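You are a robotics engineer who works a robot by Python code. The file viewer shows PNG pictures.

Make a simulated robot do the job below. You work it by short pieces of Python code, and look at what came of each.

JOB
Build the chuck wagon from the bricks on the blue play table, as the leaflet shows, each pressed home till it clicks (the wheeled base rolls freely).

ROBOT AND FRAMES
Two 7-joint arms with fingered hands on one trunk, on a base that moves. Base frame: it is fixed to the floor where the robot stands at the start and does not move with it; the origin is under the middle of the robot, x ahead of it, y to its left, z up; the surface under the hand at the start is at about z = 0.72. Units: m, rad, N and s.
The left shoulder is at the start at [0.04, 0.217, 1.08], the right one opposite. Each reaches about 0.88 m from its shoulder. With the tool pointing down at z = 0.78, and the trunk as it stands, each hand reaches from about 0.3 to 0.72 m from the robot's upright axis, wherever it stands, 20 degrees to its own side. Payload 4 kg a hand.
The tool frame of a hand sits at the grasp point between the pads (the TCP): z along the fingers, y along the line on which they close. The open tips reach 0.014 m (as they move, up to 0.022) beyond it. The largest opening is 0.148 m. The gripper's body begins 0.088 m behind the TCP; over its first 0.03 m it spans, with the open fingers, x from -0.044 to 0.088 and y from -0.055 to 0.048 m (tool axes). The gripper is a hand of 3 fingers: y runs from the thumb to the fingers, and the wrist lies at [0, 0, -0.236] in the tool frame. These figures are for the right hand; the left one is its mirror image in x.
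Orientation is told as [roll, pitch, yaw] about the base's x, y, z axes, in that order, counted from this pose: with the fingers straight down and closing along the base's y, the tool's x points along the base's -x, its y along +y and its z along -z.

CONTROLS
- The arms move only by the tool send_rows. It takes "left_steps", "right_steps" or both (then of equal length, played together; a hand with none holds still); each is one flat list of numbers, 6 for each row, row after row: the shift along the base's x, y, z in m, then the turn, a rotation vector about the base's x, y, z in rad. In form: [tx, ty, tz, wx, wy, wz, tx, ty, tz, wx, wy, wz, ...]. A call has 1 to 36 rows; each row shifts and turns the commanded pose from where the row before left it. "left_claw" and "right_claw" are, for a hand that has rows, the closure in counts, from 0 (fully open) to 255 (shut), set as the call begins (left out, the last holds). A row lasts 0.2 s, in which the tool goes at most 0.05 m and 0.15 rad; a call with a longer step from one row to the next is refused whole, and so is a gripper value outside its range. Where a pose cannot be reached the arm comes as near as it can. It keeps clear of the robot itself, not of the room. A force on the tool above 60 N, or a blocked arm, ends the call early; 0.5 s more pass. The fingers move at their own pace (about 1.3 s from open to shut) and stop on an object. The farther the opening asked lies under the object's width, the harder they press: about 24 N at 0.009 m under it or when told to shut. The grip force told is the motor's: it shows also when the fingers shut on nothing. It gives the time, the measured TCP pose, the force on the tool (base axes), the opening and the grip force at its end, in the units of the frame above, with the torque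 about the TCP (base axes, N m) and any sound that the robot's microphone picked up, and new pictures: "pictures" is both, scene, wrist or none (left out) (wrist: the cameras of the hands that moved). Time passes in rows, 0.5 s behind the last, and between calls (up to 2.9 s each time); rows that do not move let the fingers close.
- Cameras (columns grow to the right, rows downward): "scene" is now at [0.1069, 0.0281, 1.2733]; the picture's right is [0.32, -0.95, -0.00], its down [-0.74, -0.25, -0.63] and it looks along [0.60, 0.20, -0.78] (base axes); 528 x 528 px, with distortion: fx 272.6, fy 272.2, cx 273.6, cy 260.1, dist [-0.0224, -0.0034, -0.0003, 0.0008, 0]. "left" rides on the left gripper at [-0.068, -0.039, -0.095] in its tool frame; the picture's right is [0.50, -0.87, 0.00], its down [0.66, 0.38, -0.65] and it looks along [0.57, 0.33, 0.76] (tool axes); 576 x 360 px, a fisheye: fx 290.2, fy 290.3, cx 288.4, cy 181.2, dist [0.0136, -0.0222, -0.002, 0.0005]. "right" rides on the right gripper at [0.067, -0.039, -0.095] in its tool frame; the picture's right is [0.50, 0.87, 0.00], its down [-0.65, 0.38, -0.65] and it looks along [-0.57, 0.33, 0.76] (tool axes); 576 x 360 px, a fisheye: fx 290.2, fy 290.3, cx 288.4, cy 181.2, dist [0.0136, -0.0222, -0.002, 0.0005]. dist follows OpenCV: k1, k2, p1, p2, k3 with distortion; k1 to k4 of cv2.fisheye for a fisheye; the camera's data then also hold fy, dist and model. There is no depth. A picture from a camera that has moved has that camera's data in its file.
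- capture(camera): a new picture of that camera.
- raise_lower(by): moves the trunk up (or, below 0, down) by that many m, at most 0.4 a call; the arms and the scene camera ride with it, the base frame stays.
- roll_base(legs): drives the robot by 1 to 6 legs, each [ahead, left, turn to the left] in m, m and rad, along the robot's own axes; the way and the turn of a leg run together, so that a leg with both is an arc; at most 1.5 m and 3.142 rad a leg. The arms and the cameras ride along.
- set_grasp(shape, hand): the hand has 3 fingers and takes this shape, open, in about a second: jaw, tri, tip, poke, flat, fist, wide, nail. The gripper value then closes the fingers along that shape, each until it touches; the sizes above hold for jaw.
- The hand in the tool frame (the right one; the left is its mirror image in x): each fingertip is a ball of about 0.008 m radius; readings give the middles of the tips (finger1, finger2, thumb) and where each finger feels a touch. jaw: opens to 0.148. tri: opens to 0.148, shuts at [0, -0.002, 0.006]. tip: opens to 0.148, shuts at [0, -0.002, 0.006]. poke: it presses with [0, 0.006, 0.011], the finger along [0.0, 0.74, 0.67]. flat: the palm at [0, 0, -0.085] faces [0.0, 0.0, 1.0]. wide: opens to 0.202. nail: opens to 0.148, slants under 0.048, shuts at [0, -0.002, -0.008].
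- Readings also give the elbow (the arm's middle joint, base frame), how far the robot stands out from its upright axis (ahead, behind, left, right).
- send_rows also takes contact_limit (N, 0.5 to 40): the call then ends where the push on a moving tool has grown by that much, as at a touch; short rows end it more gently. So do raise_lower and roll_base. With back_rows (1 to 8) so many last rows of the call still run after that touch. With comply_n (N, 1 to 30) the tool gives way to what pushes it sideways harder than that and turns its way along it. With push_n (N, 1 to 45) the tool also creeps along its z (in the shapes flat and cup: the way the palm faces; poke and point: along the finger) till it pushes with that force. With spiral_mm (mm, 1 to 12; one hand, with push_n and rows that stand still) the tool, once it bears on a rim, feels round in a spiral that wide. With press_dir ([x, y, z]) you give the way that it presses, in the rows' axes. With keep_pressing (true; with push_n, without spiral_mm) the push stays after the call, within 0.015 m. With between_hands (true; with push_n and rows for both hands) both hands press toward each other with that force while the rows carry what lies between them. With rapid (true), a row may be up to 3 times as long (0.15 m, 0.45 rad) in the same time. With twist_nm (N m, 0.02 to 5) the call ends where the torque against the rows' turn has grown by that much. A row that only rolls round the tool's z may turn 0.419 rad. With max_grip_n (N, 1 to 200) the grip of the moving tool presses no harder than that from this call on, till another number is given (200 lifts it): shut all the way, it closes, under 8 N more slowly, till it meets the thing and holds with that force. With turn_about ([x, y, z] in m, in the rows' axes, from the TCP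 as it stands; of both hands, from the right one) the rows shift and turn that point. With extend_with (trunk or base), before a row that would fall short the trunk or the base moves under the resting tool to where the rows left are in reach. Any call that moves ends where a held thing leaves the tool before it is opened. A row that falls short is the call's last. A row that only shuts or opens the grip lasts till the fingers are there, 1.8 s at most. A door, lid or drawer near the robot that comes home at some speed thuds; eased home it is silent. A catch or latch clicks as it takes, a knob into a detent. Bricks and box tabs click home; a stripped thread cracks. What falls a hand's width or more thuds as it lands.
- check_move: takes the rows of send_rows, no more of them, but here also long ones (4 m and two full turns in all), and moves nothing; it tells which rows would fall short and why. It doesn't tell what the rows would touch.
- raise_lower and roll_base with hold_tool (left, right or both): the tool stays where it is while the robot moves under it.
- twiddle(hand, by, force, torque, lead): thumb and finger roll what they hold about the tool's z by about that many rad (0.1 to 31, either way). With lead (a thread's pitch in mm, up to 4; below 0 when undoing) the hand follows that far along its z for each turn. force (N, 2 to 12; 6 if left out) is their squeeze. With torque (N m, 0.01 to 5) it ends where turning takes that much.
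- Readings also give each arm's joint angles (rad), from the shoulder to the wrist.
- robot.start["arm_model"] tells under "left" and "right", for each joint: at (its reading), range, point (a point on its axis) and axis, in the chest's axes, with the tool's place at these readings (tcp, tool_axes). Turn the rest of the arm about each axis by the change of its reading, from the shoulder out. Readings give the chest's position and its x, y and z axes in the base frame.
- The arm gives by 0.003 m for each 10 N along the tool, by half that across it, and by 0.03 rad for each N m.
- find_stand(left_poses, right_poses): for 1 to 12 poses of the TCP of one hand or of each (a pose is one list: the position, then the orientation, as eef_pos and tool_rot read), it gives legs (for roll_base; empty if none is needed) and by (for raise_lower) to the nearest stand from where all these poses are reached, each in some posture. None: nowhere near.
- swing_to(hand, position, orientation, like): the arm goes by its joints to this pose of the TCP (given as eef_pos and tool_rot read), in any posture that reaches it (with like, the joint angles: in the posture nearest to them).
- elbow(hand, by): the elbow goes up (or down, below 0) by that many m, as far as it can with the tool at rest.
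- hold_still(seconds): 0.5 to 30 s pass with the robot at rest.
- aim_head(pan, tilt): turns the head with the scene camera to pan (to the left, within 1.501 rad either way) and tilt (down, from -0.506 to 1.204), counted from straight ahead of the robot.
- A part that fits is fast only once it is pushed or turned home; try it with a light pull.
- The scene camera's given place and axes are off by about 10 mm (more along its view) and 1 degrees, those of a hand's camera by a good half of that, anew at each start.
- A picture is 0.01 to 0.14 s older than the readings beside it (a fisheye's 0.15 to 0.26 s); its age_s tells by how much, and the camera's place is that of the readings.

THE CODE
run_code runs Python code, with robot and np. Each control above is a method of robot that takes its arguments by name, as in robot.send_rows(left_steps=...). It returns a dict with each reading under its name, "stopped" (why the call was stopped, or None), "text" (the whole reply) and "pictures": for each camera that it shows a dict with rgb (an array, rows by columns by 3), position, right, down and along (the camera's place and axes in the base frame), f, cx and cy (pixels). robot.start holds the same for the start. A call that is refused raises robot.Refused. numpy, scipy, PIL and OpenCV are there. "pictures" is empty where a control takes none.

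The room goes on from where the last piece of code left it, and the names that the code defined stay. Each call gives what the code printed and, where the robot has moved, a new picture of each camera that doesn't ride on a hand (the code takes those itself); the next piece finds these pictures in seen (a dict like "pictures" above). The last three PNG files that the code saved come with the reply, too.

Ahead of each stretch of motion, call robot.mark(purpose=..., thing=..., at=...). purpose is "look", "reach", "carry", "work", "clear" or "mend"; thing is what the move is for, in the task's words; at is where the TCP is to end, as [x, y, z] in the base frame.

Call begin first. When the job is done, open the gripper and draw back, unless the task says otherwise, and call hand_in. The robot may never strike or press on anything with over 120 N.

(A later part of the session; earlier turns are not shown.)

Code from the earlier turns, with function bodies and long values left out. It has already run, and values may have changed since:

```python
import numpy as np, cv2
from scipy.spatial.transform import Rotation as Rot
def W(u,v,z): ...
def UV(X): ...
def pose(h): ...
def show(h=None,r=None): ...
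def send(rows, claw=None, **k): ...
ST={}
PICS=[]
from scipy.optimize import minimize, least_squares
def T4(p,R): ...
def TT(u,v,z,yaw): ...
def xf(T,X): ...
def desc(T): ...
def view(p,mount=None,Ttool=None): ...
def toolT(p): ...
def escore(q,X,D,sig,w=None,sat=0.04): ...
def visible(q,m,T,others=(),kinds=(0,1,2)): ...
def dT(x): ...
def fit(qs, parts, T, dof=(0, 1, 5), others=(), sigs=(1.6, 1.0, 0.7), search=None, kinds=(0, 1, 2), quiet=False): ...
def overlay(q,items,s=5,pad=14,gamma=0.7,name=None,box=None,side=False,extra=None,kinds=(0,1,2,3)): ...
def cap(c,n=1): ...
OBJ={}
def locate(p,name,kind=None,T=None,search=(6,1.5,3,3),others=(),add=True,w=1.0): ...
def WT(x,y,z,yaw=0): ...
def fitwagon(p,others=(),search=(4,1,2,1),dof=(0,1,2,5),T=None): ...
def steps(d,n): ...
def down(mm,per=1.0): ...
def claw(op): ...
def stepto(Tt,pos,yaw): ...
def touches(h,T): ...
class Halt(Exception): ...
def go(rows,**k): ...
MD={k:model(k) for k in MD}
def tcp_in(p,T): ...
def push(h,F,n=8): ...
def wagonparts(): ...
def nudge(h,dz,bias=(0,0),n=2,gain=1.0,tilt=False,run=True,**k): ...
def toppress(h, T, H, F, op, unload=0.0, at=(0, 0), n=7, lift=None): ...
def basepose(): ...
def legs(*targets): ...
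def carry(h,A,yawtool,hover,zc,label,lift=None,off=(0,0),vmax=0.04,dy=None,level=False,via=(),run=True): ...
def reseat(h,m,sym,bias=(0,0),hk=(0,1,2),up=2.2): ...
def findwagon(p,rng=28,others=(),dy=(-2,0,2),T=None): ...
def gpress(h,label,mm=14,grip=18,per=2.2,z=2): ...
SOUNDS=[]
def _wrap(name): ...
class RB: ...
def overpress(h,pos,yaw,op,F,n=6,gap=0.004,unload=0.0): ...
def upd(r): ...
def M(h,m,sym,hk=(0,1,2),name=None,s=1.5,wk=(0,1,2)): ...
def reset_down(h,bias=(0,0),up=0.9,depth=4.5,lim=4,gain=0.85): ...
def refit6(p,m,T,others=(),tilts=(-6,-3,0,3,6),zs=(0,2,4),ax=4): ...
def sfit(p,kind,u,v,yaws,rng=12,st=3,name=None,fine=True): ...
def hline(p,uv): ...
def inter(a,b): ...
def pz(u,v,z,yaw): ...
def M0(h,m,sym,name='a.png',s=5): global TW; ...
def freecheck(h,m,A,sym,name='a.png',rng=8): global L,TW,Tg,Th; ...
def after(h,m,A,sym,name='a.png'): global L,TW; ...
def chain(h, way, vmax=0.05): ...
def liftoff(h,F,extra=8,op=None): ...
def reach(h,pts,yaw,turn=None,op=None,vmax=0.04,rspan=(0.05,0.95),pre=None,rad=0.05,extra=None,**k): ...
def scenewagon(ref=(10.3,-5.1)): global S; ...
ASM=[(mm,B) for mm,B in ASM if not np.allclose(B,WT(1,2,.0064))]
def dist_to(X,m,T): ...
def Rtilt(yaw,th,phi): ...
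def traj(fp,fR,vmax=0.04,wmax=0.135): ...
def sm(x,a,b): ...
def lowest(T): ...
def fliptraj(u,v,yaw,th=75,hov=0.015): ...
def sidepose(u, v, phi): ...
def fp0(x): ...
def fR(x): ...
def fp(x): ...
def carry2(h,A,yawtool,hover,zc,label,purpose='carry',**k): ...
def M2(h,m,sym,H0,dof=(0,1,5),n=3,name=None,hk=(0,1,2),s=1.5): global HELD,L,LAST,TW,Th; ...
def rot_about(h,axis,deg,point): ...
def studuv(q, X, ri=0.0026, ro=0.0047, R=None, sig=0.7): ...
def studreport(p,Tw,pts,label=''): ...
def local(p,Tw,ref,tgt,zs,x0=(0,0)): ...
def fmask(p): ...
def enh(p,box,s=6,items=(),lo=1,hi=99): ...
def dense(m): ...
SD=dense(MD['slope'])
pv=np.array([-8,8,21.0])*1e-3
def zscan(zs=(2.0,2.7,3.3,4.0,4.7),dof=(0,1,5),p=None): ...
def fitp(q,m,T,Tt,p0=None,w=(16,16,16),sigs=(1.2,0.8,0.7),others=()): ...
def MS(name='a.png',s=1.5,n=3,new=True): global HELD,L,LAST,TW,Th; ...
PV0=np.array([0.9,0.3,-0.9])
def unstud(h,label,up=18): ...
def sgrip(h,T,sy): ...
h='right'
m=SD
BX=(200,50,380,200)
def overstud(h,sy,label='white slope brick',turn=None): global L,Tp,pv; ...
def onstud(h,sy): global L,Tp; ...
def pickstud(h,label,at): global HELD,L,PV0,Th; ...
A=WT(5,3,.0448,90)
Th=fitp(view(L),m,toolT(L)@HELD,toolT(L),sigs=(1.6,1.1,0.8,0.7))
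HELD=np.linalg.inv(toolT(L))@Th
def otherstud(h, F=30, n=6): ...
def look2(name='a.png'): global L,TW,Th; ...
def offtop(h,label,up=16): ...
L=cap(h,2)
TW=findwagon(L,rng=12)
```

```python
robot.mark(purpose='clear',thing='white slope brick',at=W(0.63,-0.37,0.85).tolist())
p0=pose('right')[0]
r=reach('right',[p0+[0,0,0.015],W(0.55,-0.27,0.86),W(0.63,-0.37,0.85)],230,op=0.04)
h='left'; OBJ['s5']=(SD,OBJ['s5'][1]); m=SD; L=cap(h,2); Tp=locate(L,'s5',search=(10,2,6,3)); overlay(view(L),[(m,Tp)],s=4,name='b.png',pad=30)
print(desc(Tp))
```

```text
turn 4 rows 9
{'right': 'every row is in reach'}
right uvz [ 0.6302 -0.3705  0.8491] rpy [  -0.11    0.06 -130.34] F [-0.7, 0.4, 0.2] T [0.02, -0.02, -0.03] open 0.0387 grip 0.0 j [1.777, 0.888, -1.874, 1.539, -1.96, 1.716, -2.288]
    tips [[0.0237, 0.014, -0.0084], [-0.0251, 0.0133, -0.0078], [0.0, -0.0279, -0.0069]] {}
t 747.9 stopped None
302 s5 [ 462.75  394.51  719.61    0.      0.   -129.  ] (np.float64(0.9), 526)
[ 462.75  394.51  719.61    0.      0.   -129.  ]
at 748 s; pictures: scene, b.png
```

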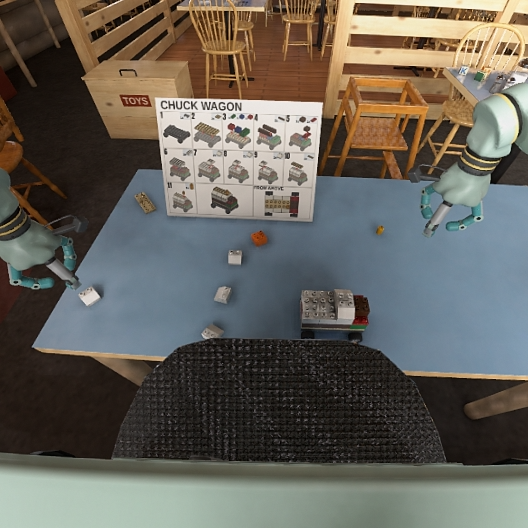

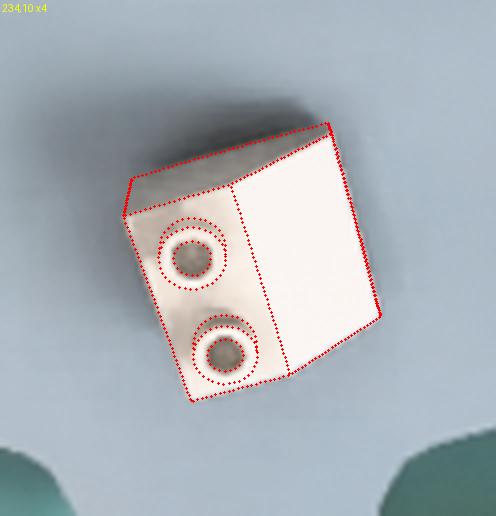

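```python
A=WT(3,1,.0448,-90); SYM=360
overstud(h,-8)
t=tcp_in(L,Tp)
if np.linalg.norm(t[:2]-[-8,-8])<3 and t[2]>24.5:
    if onstud(h,-8): pickstud(h,'white slope brick',xf(TW@A,pv))
```

```text
turn 2 rows 2
{'left': 'every row is in reach'}
left uvz [0.4609 0.4054 0.7466] rpy [ -0.11  -0.06 -24.23] F [-0.2, 0.5, 0.1] T [0.01, 0.0, 0.06] open 0.0128 grip 3.9 j [1.705, 1.279, -2.056, 1.864, -2.054, 1.44, -1.873]
    tips [[-0.0116, 0.0071, -0.0096], [0.0111, 0.0061, -0.0092], [-0.0006, -0.0138, -0.0086]] {}
t 748.9 stopped None
fit slope [ 461.36  393.93  717.86    0.      0.   -128.82] n 367 score 0.786
tcp [-8.28 -6.94 27.93]
STOPPED stopped in row 12 (left hand): the force on the tool changed by as much as was asked; the commanded pose now lies on the row's line, as far along as the tool got
left uvz [0.4606 0.4051 0.738 ] rpy [ -0.06  -0.06 -24.  ] F [0.0, -0.4, 2.4] T [0.0, -0.04, 0.0] open 0.0094 grip 0.1 j [1.682, 1.276, -2.054, 1.855, -2.054, 1.417, -1.859]
    tips [[-0.0108, 0.0062, -0.008], [0.0106, 0.0062, -0.0087], [0.0002, -0.0126, -0.0078]] {'left_touch': [[-0.0098, 0.0052, -0.0019], [0.0048, 0.006, -0.0013], None]}
t 751.8 stopped stopped in row 12 (left hand): the force on the tool changed by as much as was asked; the commanded pose now lies on the row's line, as far along as the tool got
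fit slope [ 462.11  393.95  718.99    0.      0.   -129.04] n 258 score 0.866
tcp [-8.21 -8.02 19.38]
   tip [-17.    0.8  27.4] touch [-15.8   0.1  21.3]
   tip [-11.4 -19.9  28.1] touch [-12.8 -14.2  20.7]
   tip [ 4.  -4.9 27.2] touch None
left uvz [0.4609 0.4064 0.7378] rpy [ -0.06  -0.06 -23.82] F [1.1, 1.1, 2.9] T [0.02, -0.04, 0.0] open 0.0048 grip 5.3 j [1.682, 1.276, -2.054, 1.857, -2.056, 1.419, -1.857]
    tips [[-0.0085, 0.0057, -0.008], [0.0081, 0.0049, -0.0084], [0.0001, -0.0103, -0.0091]] {'left_touch': [[-0.0042, 0.0024, -0.0031], [0.0037, 0.0025, -0.0029], [-0.0004, -0.0047, -0.003]]}
t 752.6 stopped None
fit slope [ 461.95  394.18  717.95    0.      0.   -128.98] n 244 score 0.802
pivot on the table [ 0.37 -0.04 -0.77]
   tip [-15.9  -1.   28.2] touch [-11.6  -4.2  23.3]
   tip [-10.8 -16.8  28.6] touch [ -9.6 -11.9  23.1]
   tip [ 1.8 -5.1 29.3] touch [-3.7 -6.  23.2]
left uvz [0.4595 0.4057 0.7533] rpy [ -0.06  -0.06 -23.82] F [0.3, -0.7, 0.1] T [-0.01, 0.02, 0.0] open 0.0045 grip 12.5 j [1.717, 1.288, -2.046, 1.873, -2.058, 1.468, -1.878]
    tips [[-0.0085, 0.0057, -0.008], [0.0081, 0.0049, -0.0084], [0.0006, -0.0093, -0.0079]] {'left_touch': [[-0.0047, 0.0017, -0.0013], [0.0034, 0.0025, -0.0016], [-0.0002, -0.0051, -0.002]]}
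t 753.9 stopped None
fit slope [ 461.51  394.04  732.21   -0.14    0.9  -128.12] n 250 score 0.784
pivot [ 0.36 -0.1  -0.16]
   tip [-15.9  -0.9  28.7] touch [-11.   -3.5  22.1]
   tip [-11.1 -16.8  29.2] touch [ -9.8 -11.6  22.4]
   tip [ 0.8 -6.  28.9] touch [-3.3 -6.2 22.9]
at 754 s; pictures: scene, a.png, b.png
```

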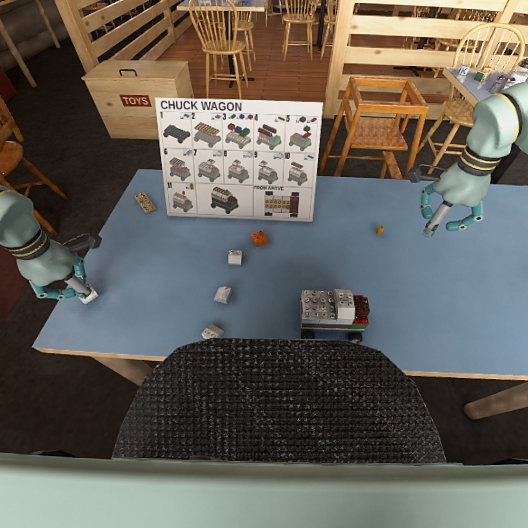

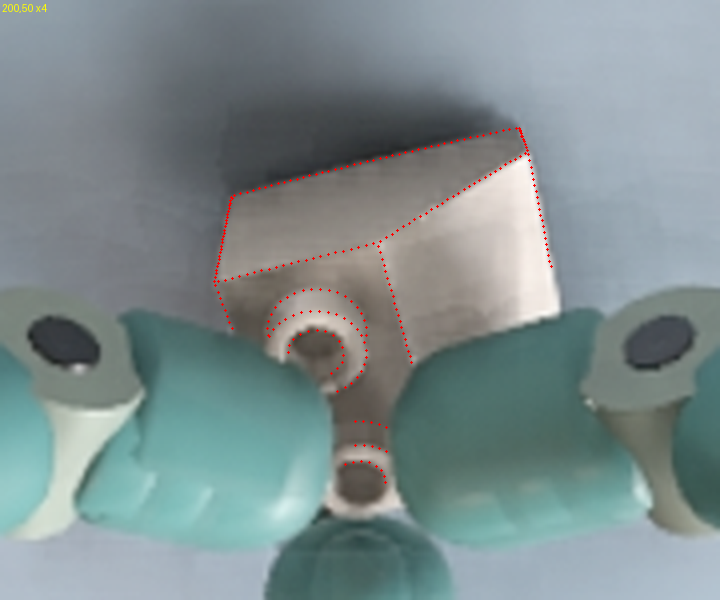

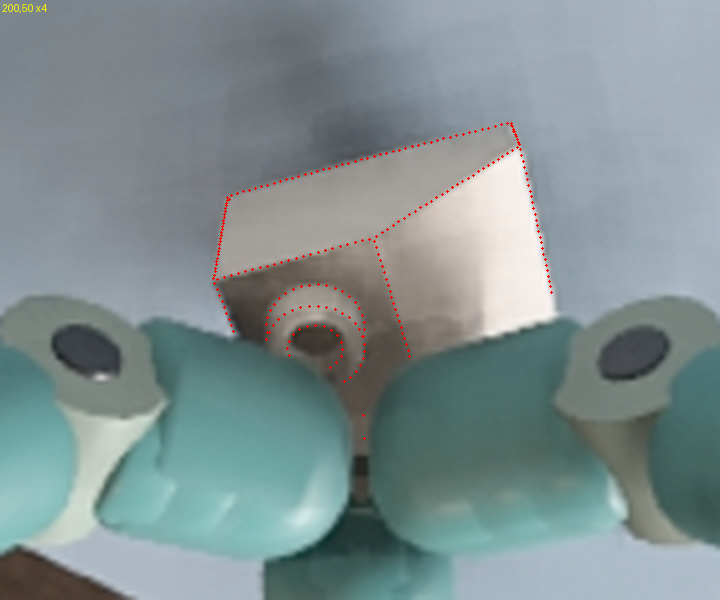

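```python
def bring(yawtool,off,dy=None,zc=0.815,hover=0.012,via=()):
    global L,Th,HELD,TW
    d=desc(TW); TW=TT(d[0]*1e-3,d[1]*1e-3,0.7517,d[5])
    carry(h,A,yawtool,hover,zc,'white slope brick',off=off,level=True,vmax=0.036,dy=dy,via=via)
    L=cap(h,3); Th=fitp(view(L),m,toolT(L)@HELD,toolT(L),sigs=(1.6,1.1,0.8,0.7)); HELD=np.linalg.inv(toolT(L))@Th
    TW=findwagon(L,rng=8,others=[(m,Th)]); MS(new=False)
bring(-73,(-6,0))
```

```text
tool yaw -23.82410120469857 -> -73.66210022560858 19 rows; tilt [-0.4  0.8  0. ]
{'left': 'every row is in reach'}
left uvz [ 0.4367 -0.1185  0.8329] rpy [ -0.97  -0.06 -73.61] F [-0.9, 0.1, -0.4] T [-0.02, 0.0, 0.01] open 0.0036 grip 14.1 j [1.707, 0.01, -1.742, 1.89, -1.969, 1.623, -1.534]
    tips [[-0.0085, 0.0057, -0.008], [0.008, 0.0043, -0.0086], [0.0006, -0.0093, -0.0079]] {'left_touch': [[-0.0053, 0.0029, -0.0013], [0.0033, 0.0014, -0.0019], [-0.0001, -0.0053, -0.0022]]}
t 759.0 stopped None
slope score 0.795 n 254
fit base [ 446.74 -147.84  752.27    0.      0.    -88.01] n 493 score 0.862
slope score 0.795 n 254
fit base [ 446.74 -147.84  752.27    0.      0.    -88.02] n 493 score 0.862
OFF mm [-5.38 -0.13 13.8 ] deg [ 0.77 -0.18  0.09] | pivot [ 0.2  -0.04 -0.11]
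at 759 s; pictures: scene, a.png
```

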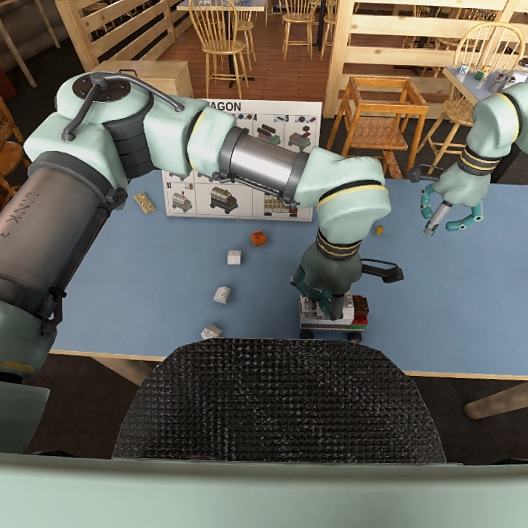

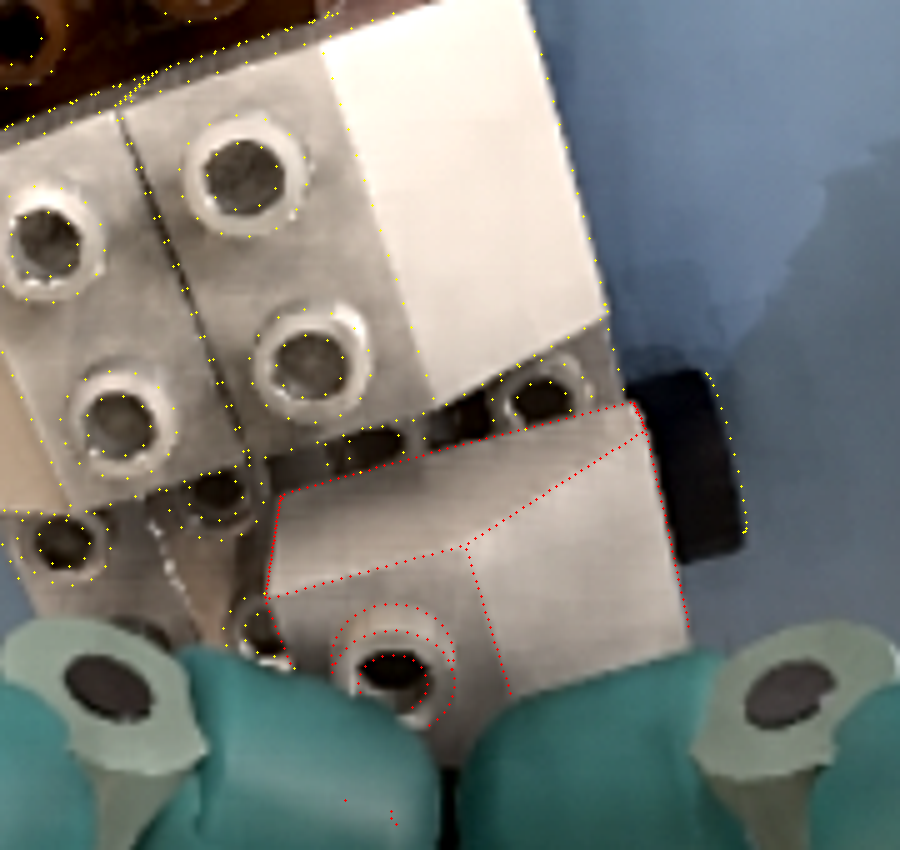

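```python
WR=2.0
def fitp(q,m,T,Tt,p0=None,w=(16,16,16),sigs=(1.2,0.8,0.7),others=None,wr=None):
    p0=PV0 if p0 is None else p0; Ti=np.linalg.inv(Tt); P=T4(pv,np.eye(3)); Pi=np.linalg.inv(P); R0=T[:3,:3].copy(); wr=WR if wr is None else wr
    if others is None: others=[it for it in wagonparts() if it[0]['kind']=='slope']
    for sig in sigs:
        ok=visible(q,m,T,others); X=m['X'][ok]; D=m['D'][ok]
        def f(x):
            t=T@P@dT(x*[.5,.5,.5,1,1,1])@Pi; a=np.degrees(Rot.from_matrix(t[:3,:3]@R0.T).magnitude())
            return -escore(q,xf(t,X),D@t[:3,:3].T,sig)+(np.array(w)*(xf(Ti@t,pv)*1000-p0)**2).sum()+wr*(np.sqrt(1+a*a)-1)
        r=minimize(f,np.zeros(6),method='Nelder-Mead',options=dict(initial_simplex=np.r_[np.zeros((1,6)),np.eye(6)*sig*0.8],xatol=0.01,fatol=0.01,maxiter=2000)); T=T@P@dT(r.x*[.5,.5,.5,1,1,1])@Pi
    print('slope score %.3f n %d'%(escore(q,xf(T,X),D@T[:3,:3].T,sig)/len(X),len(X))); return T
nudge(h,0.0062,bias=(-0.7,0),n=3,tilt=False); MS()
```

```text
slope score 0.780 n 190
fit base [ 446.56 -149.28  750.25    0.      0.    -88.  ] n 447 score 0.801
OFF mm [-2.67  0.72  6.02] deg [-0.38  0.73 -0.1 ] | pivot [ 0.08 -0.08 -0.05]
at 760 s; pictures: scene, a.png
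```

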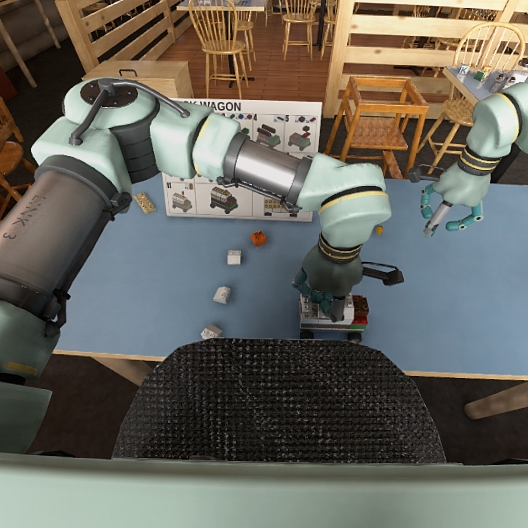

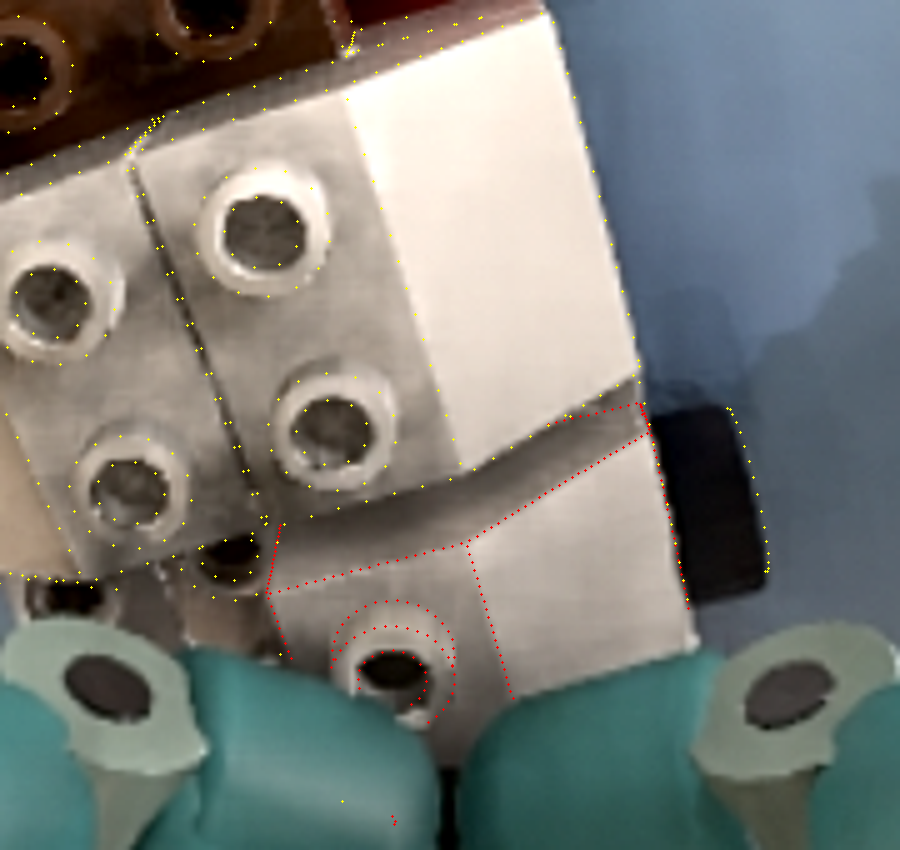

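```python
nudge(h,0.0058,bias=(-0.5,0),n=2); MS()
```

```text
slope score 0.819 n 204
fit base [ 445.09 -149.8   752.21    0.      0.    -87.89] n 448 score 0.778
OFF mm [-2.19  0.47  4.91] deg [-0.34  1.61 -0.16] | pivot [ 0.12 -0.01 -0.03]
at 761 s; pictures: scene, a.png
```

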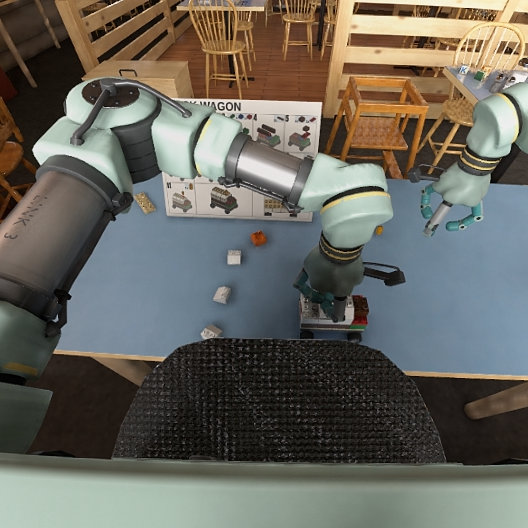

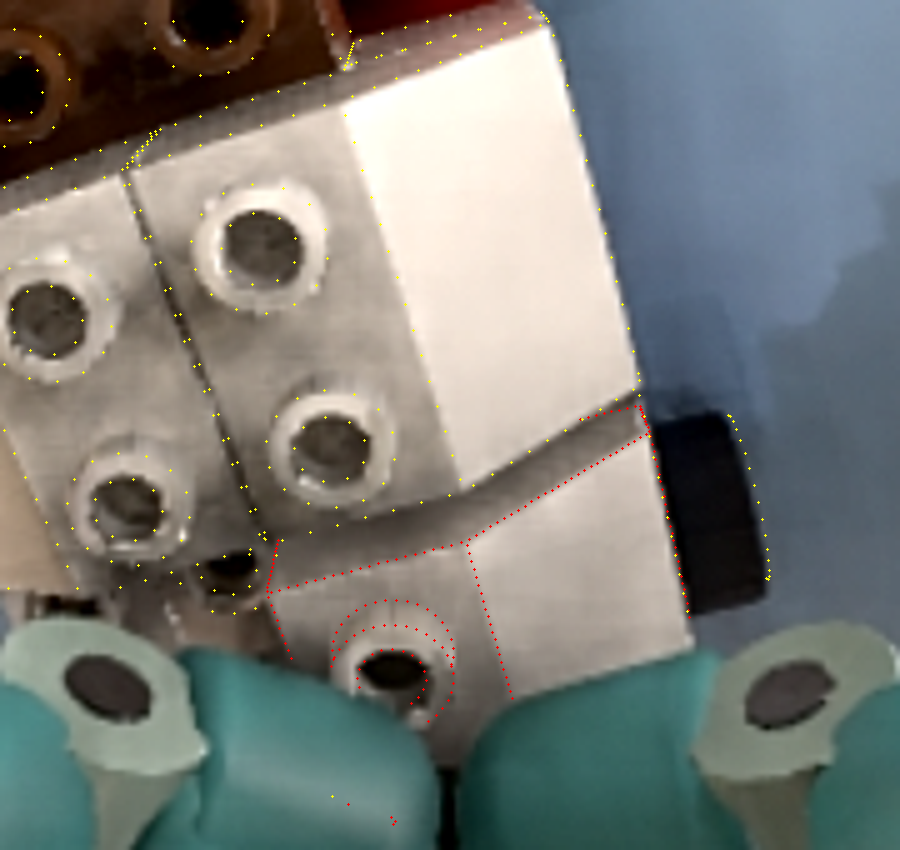

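```python
print([ (p['id'],(UV(toolT(p)[:3,3])*1000).round(2)) for p in PICS[-3:]])
nudge(h,0.0057,bias=(-0.5,0),n=2); MS(); print((UV(toolT(L)[:3,3])*1000).round(2))
```

```text
[(307, array([ 437.4 , -118.88,  831.84])), (308, array([ 438.62, -123.2 ,  822.06])), (309, array([ 436.81, -124.63,  823.05]))]
slope score 0.760 n 191
fit base [ 445.74 -150.33  750.89    0.      0.    -87.9 ] n 445 score 0.767
OFF mm [-0.96 -0.05  6.4 ] deg [-0.06  1.91 -0.07] | pivot [ 0.17  0.   -0.07]
[ 436.88 -126.55  823.28]
at 762 s; pictures: scene, a.png
```

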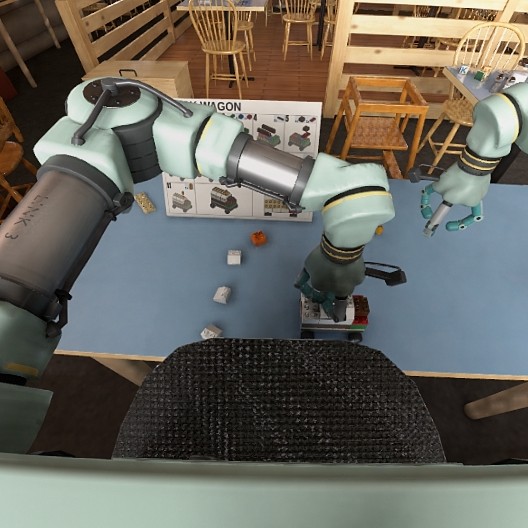

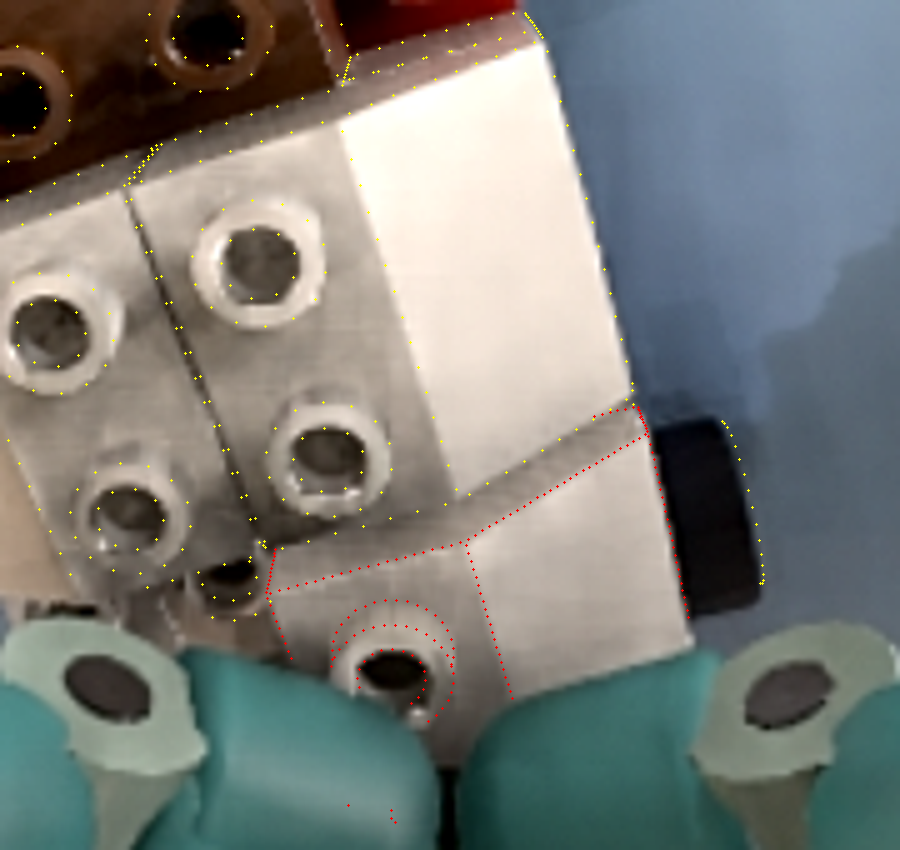

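```python
d=TW[:3,:3]@np.array([0.4,0.05,0])*1e-3
r=send({h:np.r_[[np.r_[d+[0,0,-0.0004],0,0,0]],down(6.5,0.75)]},contact_limit=3.5); show(h,r); MS(); touches(h,HELD); print((UV(toolT(L)[:3,3])*1000).round(2))
```

```text
STOPPED stopped in row 10 (left hand): the force on the tool changed by as much as was asked; the commanded pose now lies on the row's line, as far along as the tool got
left uvz [ 0.4367 -0.1249  0.8201] rpy [ -1.09   0.   -73.56] F [0.7, -0.1, 1.2] T [-0.01, 0.02, 0.01] open 0.0037 grip 13.8 j [1.686, -0.012, -1.758, 1.866, -1.983, 1.607, -1.527]
    tips [[-0.0085, 0.0057, -0.008], [0.008, 0.0043, -0.0086], [0.0006, -0.0093, -0.0079]] {'left_touch': [[-0.0054, 0.0017, -0.0014], [0.0042, 0.0022, -0.0023], [-0.0002, -0.0051, -0.0014]]}
t 764.5 stopped stopped in row 10 (left hand): the force on the tool changed by as much as was asked; the commanded pose now lies on the row's line, as far along as the tool got
slope score 0.906 n 189
fit base [ 445.49 -150.6   751.55    0.      0.    -88.05] n 433 score 0.783
OFF mm [-0.96 -0.39  2.51] deg [-1.01  0.59  0.87] | pivot [ 0.3   0.07 -0.2 ]
   tip [-15.5  -0.9  28.9] touch [-10.9  -2.9  22.3]
   tip [-10.3 -16.6  29.3] touch [ -9.2 -12.3  23. ]
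   tip [ 1.2 -6.2 28.7] touch [-3.1 -6.3 22.2]
[ 436.52 -126.34  819.6 ]
at 765 s; pictures: scene, a.png
```

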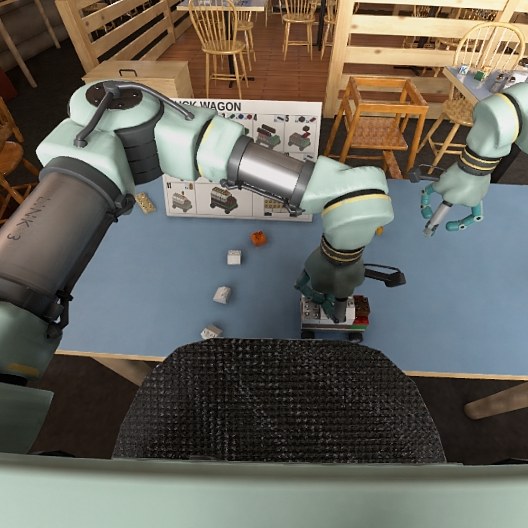

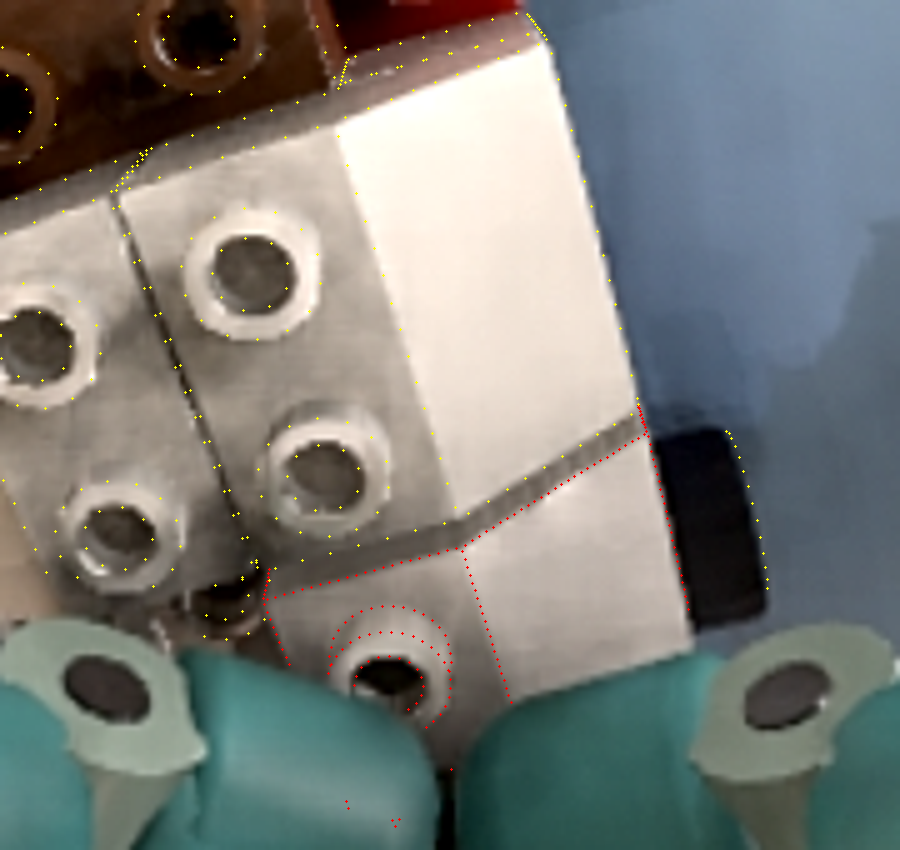

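```python
def look2(name='a.png'):
    global L,TW,Th
    L=cap(h,3); Tt=toolT(L); E=np.linalg.inv(TW)@Th; TW=fitwagon(L,others=[(m,Th)],search=(4,1,1,1)); o=[it for it in wagonparts() if it[0]['kind']=='slope']; q=view(L)
    P=T4([0,-np.sign(pv[1])*-0.0158,0],np.eye(3)); tilted=TW@A@P@dT([0,0,0,-6*np.sign(pv[1]),0,0])@np.linalg.inv(P)
    c=[fit(q,m,t,dof=range(6),search=(1,1,1,1),sigs=(1.4,1.0,0.7),quiet=True,others=o) for t in (TW@E,TW@A@dT([0,0,0.3,0,0,0]),tilted)]
    def sc(t): ok=visible(q,m,t,o); return escore(q,xf(t,m['X'][ok]),m['D'][ok]@t[:3,:3].T,0.7)/max(1,ok.sum())
    Th=max(c,key=sc); E=np.linalg.inv(TW)@Th
    print('off',((E[:3,3]-A[:3,3])*1000).round(2),np.degrees(Rot.from_matrix(E[:3,:3]@A[:3,:3].T).as_rotvec()).round(2),'score %.2f'%sc(Th),'tcp over seat',tcp_in(L,TW@A).round(1)); touches(h,np.linalg.inv(Tt)@Th)
    enh(L,(200,0,380,170),5,[(m,Th)]+wagonparts()).save(name or 'a.png')
robot.mark(purpose='work',thing='white slope brick',at=(pose(h)[0]-[0,0,0.005]).tolist())
r=push(h,42,9); look2()
```

```text
## heard click
left uvz [ 0.4355 -0.1275  0.8128] rpy [ -0.57  -0.8  -73.5 ] F [0.6, 0.3, 41.5] T [-0.04, 0.03, -0.02] open 0.0119 grip 13.6 j [1.67, -0.014, -1.772, 1.862, -2.002, 1.588, -1.518]
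    tips [[-0.0083, 0.0055, -0.0111], [0.008, 0.006, -0.0115], [-0.0003, -0.0105, -0.011]] {'left_touch': [[-0.0052, 0.0023, -0.0046], [0.0038, 0.0022, -0.0057], [0.0005, -0.0043, -0.0041]], 'heard': 'click'}
t 766.5 stopped None
HEARD click
fit base [ 445.5  -152.03  751.44    0.      0.    -87.77] n 432 score 0.773
off [-1.11 -0.39 -3.05] [-2.06 -1.66  0.31] score 0.99 tcp over seat [-7.7 -8.1 16.2]
   tip [-14.4   0.5  30.9] touch [-10.8  -1.8  24.4]
   tip [-11.  -15.4  31.4] touch [ -8.5 -10.5  25.5]
   tip [ 3.  -3.4 30.4] touch [-3.  -5.7 23.7]
at 767 s; pictures: scene, a.png
```

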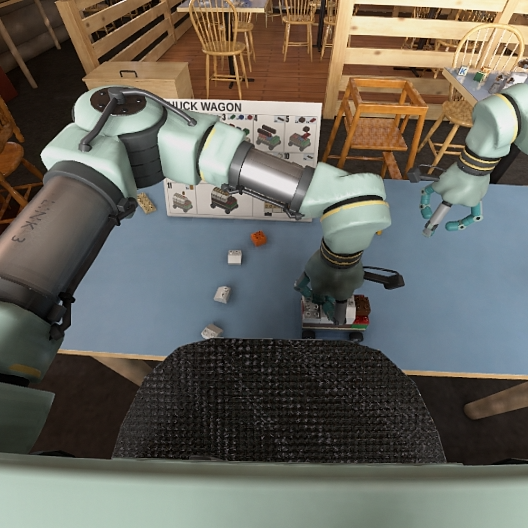

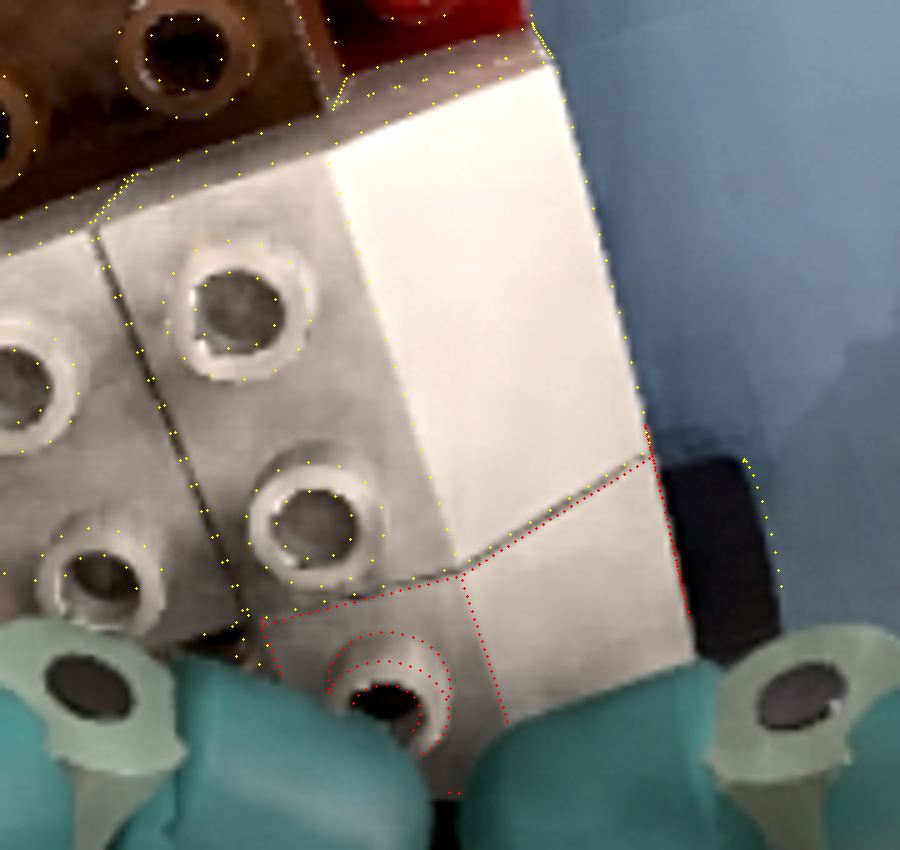

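```python
ASM.append((MD['slope'],A))
unstud(h,'white slope brick',up=14)
L=cap(h,2); TW=findwagon(L,rng=12); print(SOUNDS[-2:]); overlay(view(L),wagonparts(),s=2,name='b.png')
def nextslope(name,sy,turn=None):
    global m,L,Tp
    OBJ[name]=(SD,OBJ[name][1]); m=SD; T=OBJ[name][1]; tgt=xf(T,[-0.008,sy*1e-3,0.075]); p0=pose(h)[0]
    robot.mark(purpose='reach',thing='white slope brick',at=xf(T,[-0.008,sy*1e-3,0.0195]).tolist())
    mid=0.4*p0+0.6*tgt; mid[2]=0.838
    reach(h,[p0+[0,0,0.008],mid,tgt],sgrip(h,T,sy),turn=turn,op=0.024)
    L=cap(h,2); Tp=locate(L,name,search=(10,2,6,3)); overlay(view(L),[(m,Tp)],s=4,name='a.png',pad=30)
nextslope('s4',8)
```

```text
left uvz [ 0.4361 -0.1265  0.8157] rpy [ -0.92  -0.11 -73.61] F [1.3, -0.3, 4.6] T [-0.02, 0.01, 0.04] open 0.0064 grip 13.8 j [1.682, -0.014, -1.768, 1.866, -1.986, 1.597, -1.52]
    tips [[-0.0094, 0.0054, -0.0091], [0.0075, 0.0052, -0.0094], [0.0007, -0.0097, -0.0085]] {'left_touch': [[-0.0049, 0.0028, -0.0025], [0.0036, 0.002, -0.003], [0.0001, -0.0051, -0.003]]}
t 767.7 stopped None
left uvz [ 0.4362 -0.1269  0.8168] rpy [ -1.03   0.   -73.61] F [1.0, -0.2, 0.8] T [0.0, 0.0, -0.02] open 0.0103 grip 0.0 j [1.684, -0.014, -1.766, 1.866, -1.983, 1.599, -1.522]
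    tips [[-0.0114, 0.0058, -0.0084], [0.0096, 0.0058, -0.0094], [-0.0001, -0.0126, -0.0089]] {}
t 768.6 stopped None
left uvz [ 0.4341 -0.1235  0.8309] rpy [ -1.03   0.   -73.61] F [0.9, -0.8, 0.1] T [-0.04, -0.01, 0.07] open 0.0107 grip 0.1 j [1.709, -0.009, -1.749, 1.874, -1.962, 1.613, -1.527]
    tips [[-0.0114, 0.0058, -0.0084], [0.0103, 0.0076, -0.007], [0.0, -0.0125, -0.0082]] {}
t 769.5 stopped None
fit base [ 445.54 -149.08  754.02    0.      0.    -88.  ] n 552 score 0.748
[(742.4, 'click'), (766.5, 'click')]
turn 4 rows 8
{'left': 'every row is in reach'}
left uvz [0.3956 0.1035 0.7937] rpy [  0.11  -0.06 -69.26] F [-0.5, 0.2, 0.4] T [0.01, -0.02, -0.01] open 0.0228 grip 0.1 j [1.717, 0.628, -1.948, 2.419, -2.171, 1.538, -1.494]
    tips [[-0.0176, 0.0098, -0.0086], [0.0162, 0.0091, -0.0084], [-0.0005, -0.0194, -0.008]] {}
t 771.7 stopped None
314 s4 [397.82  95.81 718.47   0.     0.   -24.15] (np.float64(0.81), 526)
at 772 s; pictures: scene, b.png, a.png
```

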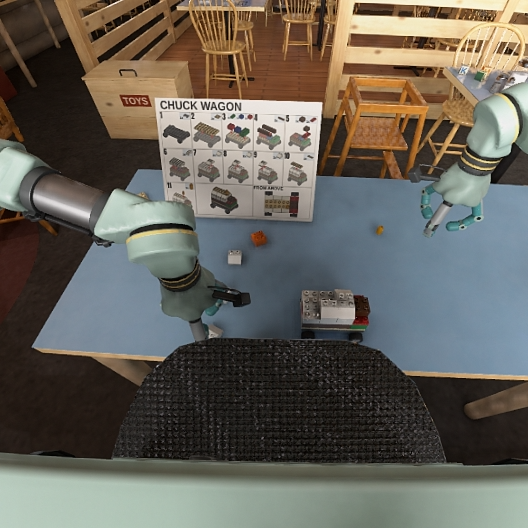

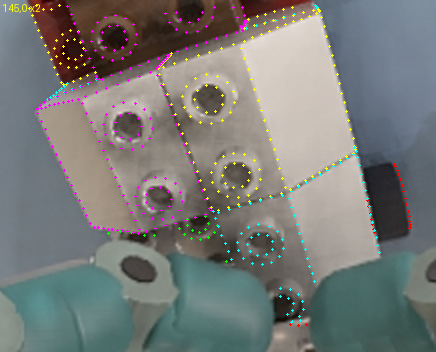

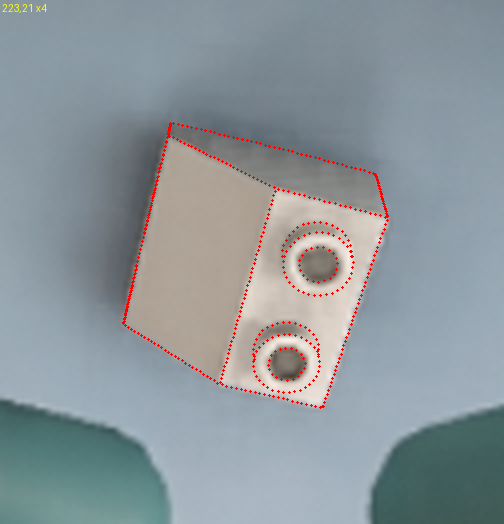

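```python
def overstud(h,sy,label='white slope brick'):
    global L,Tp,pv
    pv=np.array([-8,sy,21.0])*1e-3; Tp[2,3]=0.7190; d=stepto(toolT(L),xf(Tp,np.array([-8,sy,27.0])*1e-3),sgrip(h,Tp,sy))
    r=go({h:np.outer([0.25,0.35,0.27,0.13],d)},claw={h:claw(0.009)},max_grip_n=14); show(h,r)
    L=cap(h,3); t=fit(view(L),m,Tp,search=(3,1,2,1),sigs=(1.2,0.8),quiet=True); Tp=fit(view(L),m,t,dof=(0,1,2,5),sigs=(0.9,0.7)); t=tcp_in(L,Tp); print('tcp',t.round(2))
    overlay(view(L),[(m,Tp)],s=4,name='a.png',box=BX)
    return np.linalg.norm(t[:2]-[-8,sy])<3 and t[2]>24.5
A=WT(3,3,.0448,90)
if overstud(h,8) and onstud(h,8): pickstud(h,'white slope brick',xf(TW@A,pv))
```

```text
left uvz [0.3933 0.1073 0.7459] rpy [  0.23   0.06 -69.26] F [0.1, 0.6, 0.0] T [-0.02, 0.0, -0.01] open 0.0094 grip 0.0 j [1.611, 0.618, -2.025, 2.389, -2.314, 1.499, -1.454]
    tips [[-0.0112, 0.0052, -0.0091], [0.0112, 0.0066, -0.0092], [0.0001, -0.0118, -0.0077]] {}
t 773.1 stopped None
fit slope [398.71  94.87 717.93   0.     0.   -24.39] n 314 score 0.487
tcp [-9.51  8.75 27.16]
STOPPED stopped in row 12 (left hand): the force on the tool changed by as much as was asked; the commanded pose now lies on the row's line, as far along as the tool got
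left uvz [0.3955 0.1055 0.7383] rpy [  0.11   0.06 -69.26] F [0.3, -0.1, 1.6] T [0.01, -0.03, -0.02] open 0.0095 grip 0.0 j [1.593, 0.613, -2.033, 2.375, -2.332, 1.491, -1.452]
    tips [[-0.0106, 0.0065, -0.0077], [0.0115, 0.0052, -0.0086], [0.0001, -0.0118, -0.0077]] {'left_touch': [None, None, [-0.0006, -0.0104, -0.001]]}
t 776.0 stopped stopped in row 12 (left hand): the force on the tool changed by as much as was asked; the commanded pose now lies on the row's line, as far along as the tool got
fit slope [399.    94.04 718.58   0.     0.   -24.34] n 265 score 0.502
tcp [-7.77  8.38 19.38]
   tip [ 4.3  5.5 27.1] touch None
   tip [-12.2  20.2  28. ] touch None
   tip [-16.2   0.1  27.1] touch [-14.7   0.6  20.4]
left uvz [0.3941 0.1046 0.7387] rpy [  0.23   0.06 -69.26] F [0.1, -0.5, 3.1] T [0.0, -0.01, 0.03] open 0.0052 grip 5.0 j [1.595, 0.611, -2.032, 2.375, -2.33, 1.491, -1.452]
    tips [[-0.0091, 0.0055, -0.0076], [0.0088, 0.0049, -0.0093], [0.0001, -0.0108, -0.0091]] {'left_touch': [[-0.0042, 0.0024, -0.0032], [0.0041, 0.0018, -0.0034], [0.0002, -0.0046, -0.0037]]}
t 776.7 stopped None
fit slope [399.81  94.3  717.82   0.     0.   -24.69] n 248 score 0.530
pivot on the table [ 0.15  0.62 -0.39]
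   tip [ 2.   5.  28.2] touch [-3.7  6.2 23.8]
   tip [-11.2  17.1  29.9] touch [-10.   11.6  24. ]
   tip [-16.   -0.2  29.7] touch [-11.7   4.3  24.3]
left uvz [0.3949 0.1052 0.7553] rpy [  0.23   0.06 -69.26] F [0.7, -0.4, -0.4] T [0.0, 0.0, -0.04] open 0.0037 grip 12.6 j [1.628, 0.618, -2.011, 2.393, -2.29, 1.504, -1.461]
    tips [[-0.0091, 0.0055, -0.0076], [0.0083, 0.0044, -0.0088], [-0.0002, -0.0099, -0.0077]] {'left_touch': [[-0.0052, 0.0029, -0.0009], [0.0034, 0.0027, -0.0009], [-0.0007, -0.0042, -0.001]]}
t 778.0 stopped None
fit slope [399.69  95.53 732.59   3.75  -0.9  -26.53] n 274 score 0.686
pivot [ 0.24  0.47 -0.12]
   tip [ 2.4  5.8 28.5] touch [-2.3  6.1 21.8]
   tip [-11.1  16.9  29.2] touch [-8.8 11.8 21.6]
   tip [-14.6   0.6  29.1] touch [-10.5   4.   22.2]
at 778 s; pictures: scene, a.png, b.png
```

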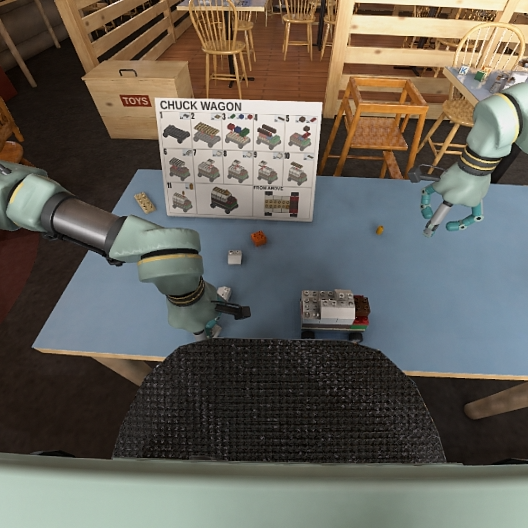

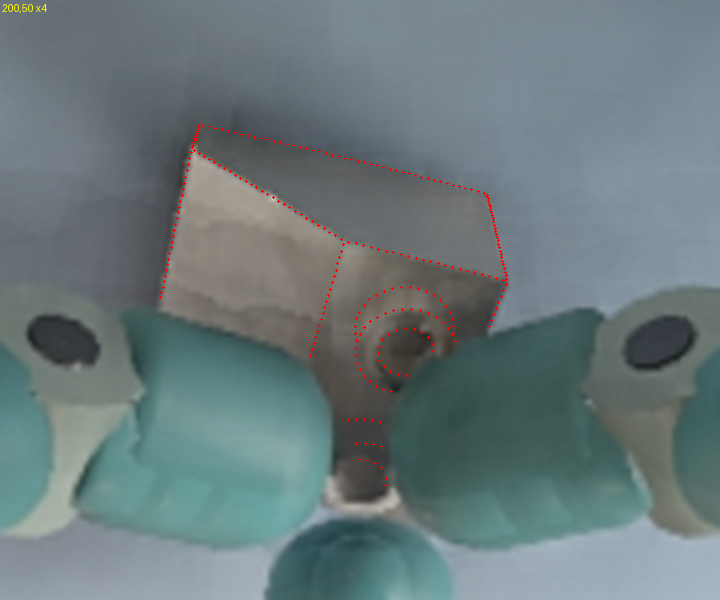

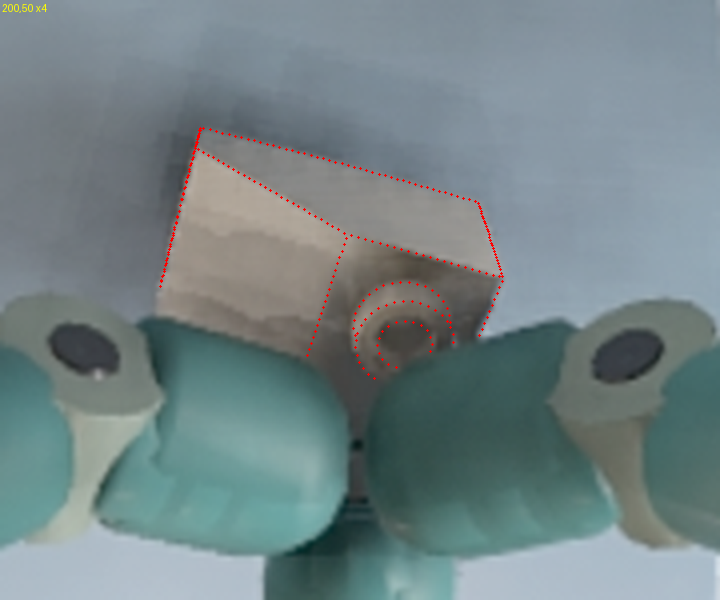

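```python
bring(-43,(-6,5),zc=0.822,via=[W(0.464,-0.04,0.843)])
```

```text
tool yaw -69.26232276294154 -> -40.71488447454753 11 rows; tilt [-3.8 -0.2 -0.1]
{'left': 'every row is in reach'}
left uvz [ 0.4575 -0.1201  0.8322] rpy [ -3.27  -1.72 -40.78] F [0.8, -0.4, -0.4] T [-0.01, 0.04, 0.01] open 0.0039 grip 13.6 j [1.672, 0.054, -1.714, 1.852, -1.99, 1.606, -1.028]
    tips [[-0.0091, 0.0055, -0.0076], [0.0088, 0.0048, -0.0091], [-0.0002, -0.0099, -0.0077]] {'left_touch': [[-0.0036, 0.003, -0.0018], [0.0034, 0.0035, -0.001], [-0.001, -0.0036, -0.0014]]}
t 780.8 stopped None
slope score 0.894 n 268
fit base [ 445.57 -152.97  750.01    0.      0.    -87.93] n 800 score 0.922
slope score 0.894 n 269
fit base [ 445.57 -152.98  750.      0.      0.    -87.94] n 808 score 0.919
OFF mm [-7.11  6.14 15.79] deg [ 0.1  -0.99  0.82] | pivot [ 0.2   0.51 -0.19]
at 781 s; pictures: scene, a.png
```

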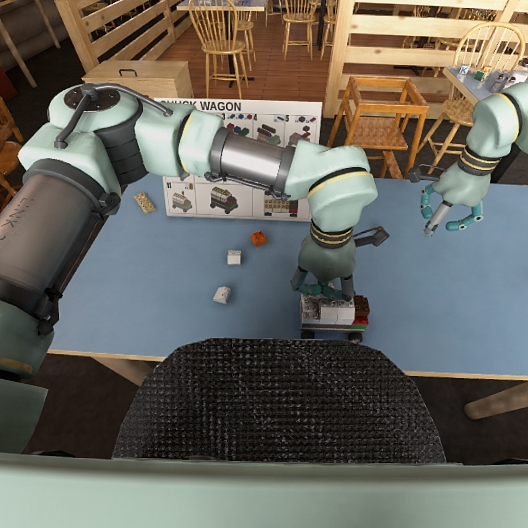

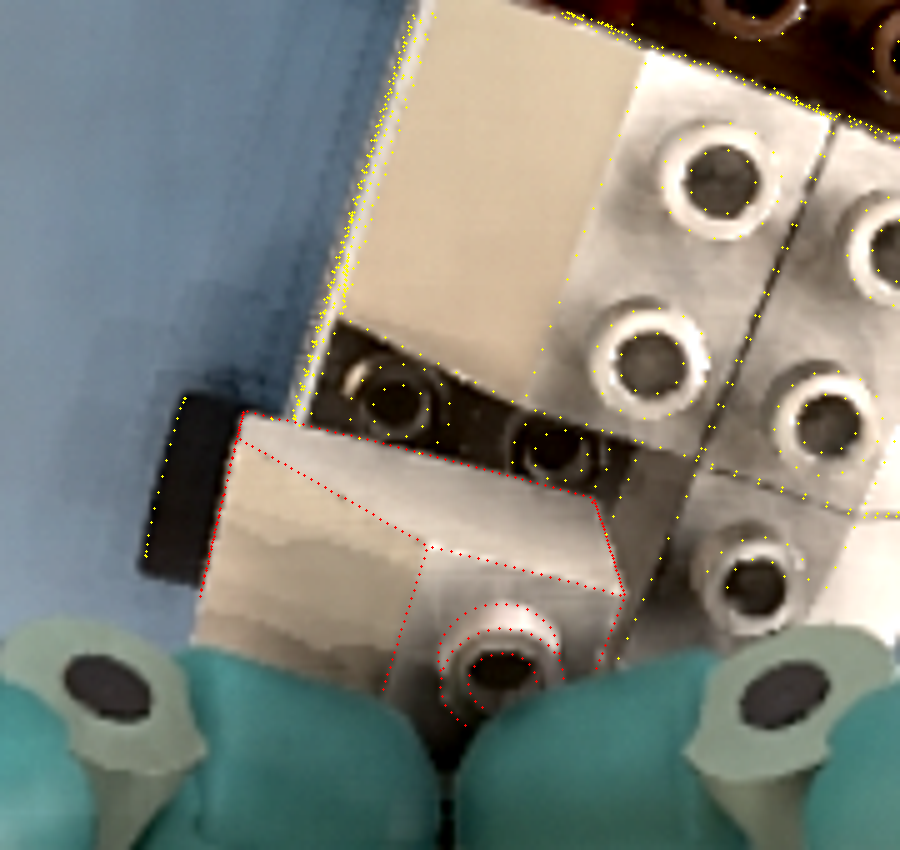

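```python
WR=5.0
nudge(h,0.0064,bias=(-0.5,0.6),n=4,tilt=True); MS()
```

```text
slope score 0.683 n 229
fit base [ 445.92 -150.25  751.61    0.      0.    -88.13] n 755 score 0.955
OFF mm [ 0.18 -0.06  3.79] deg [ 0.46 -0.15  0.42] | pivot [ 0.15  0.3  -0.18]
at 782 s; pictures: scene, a.png
```

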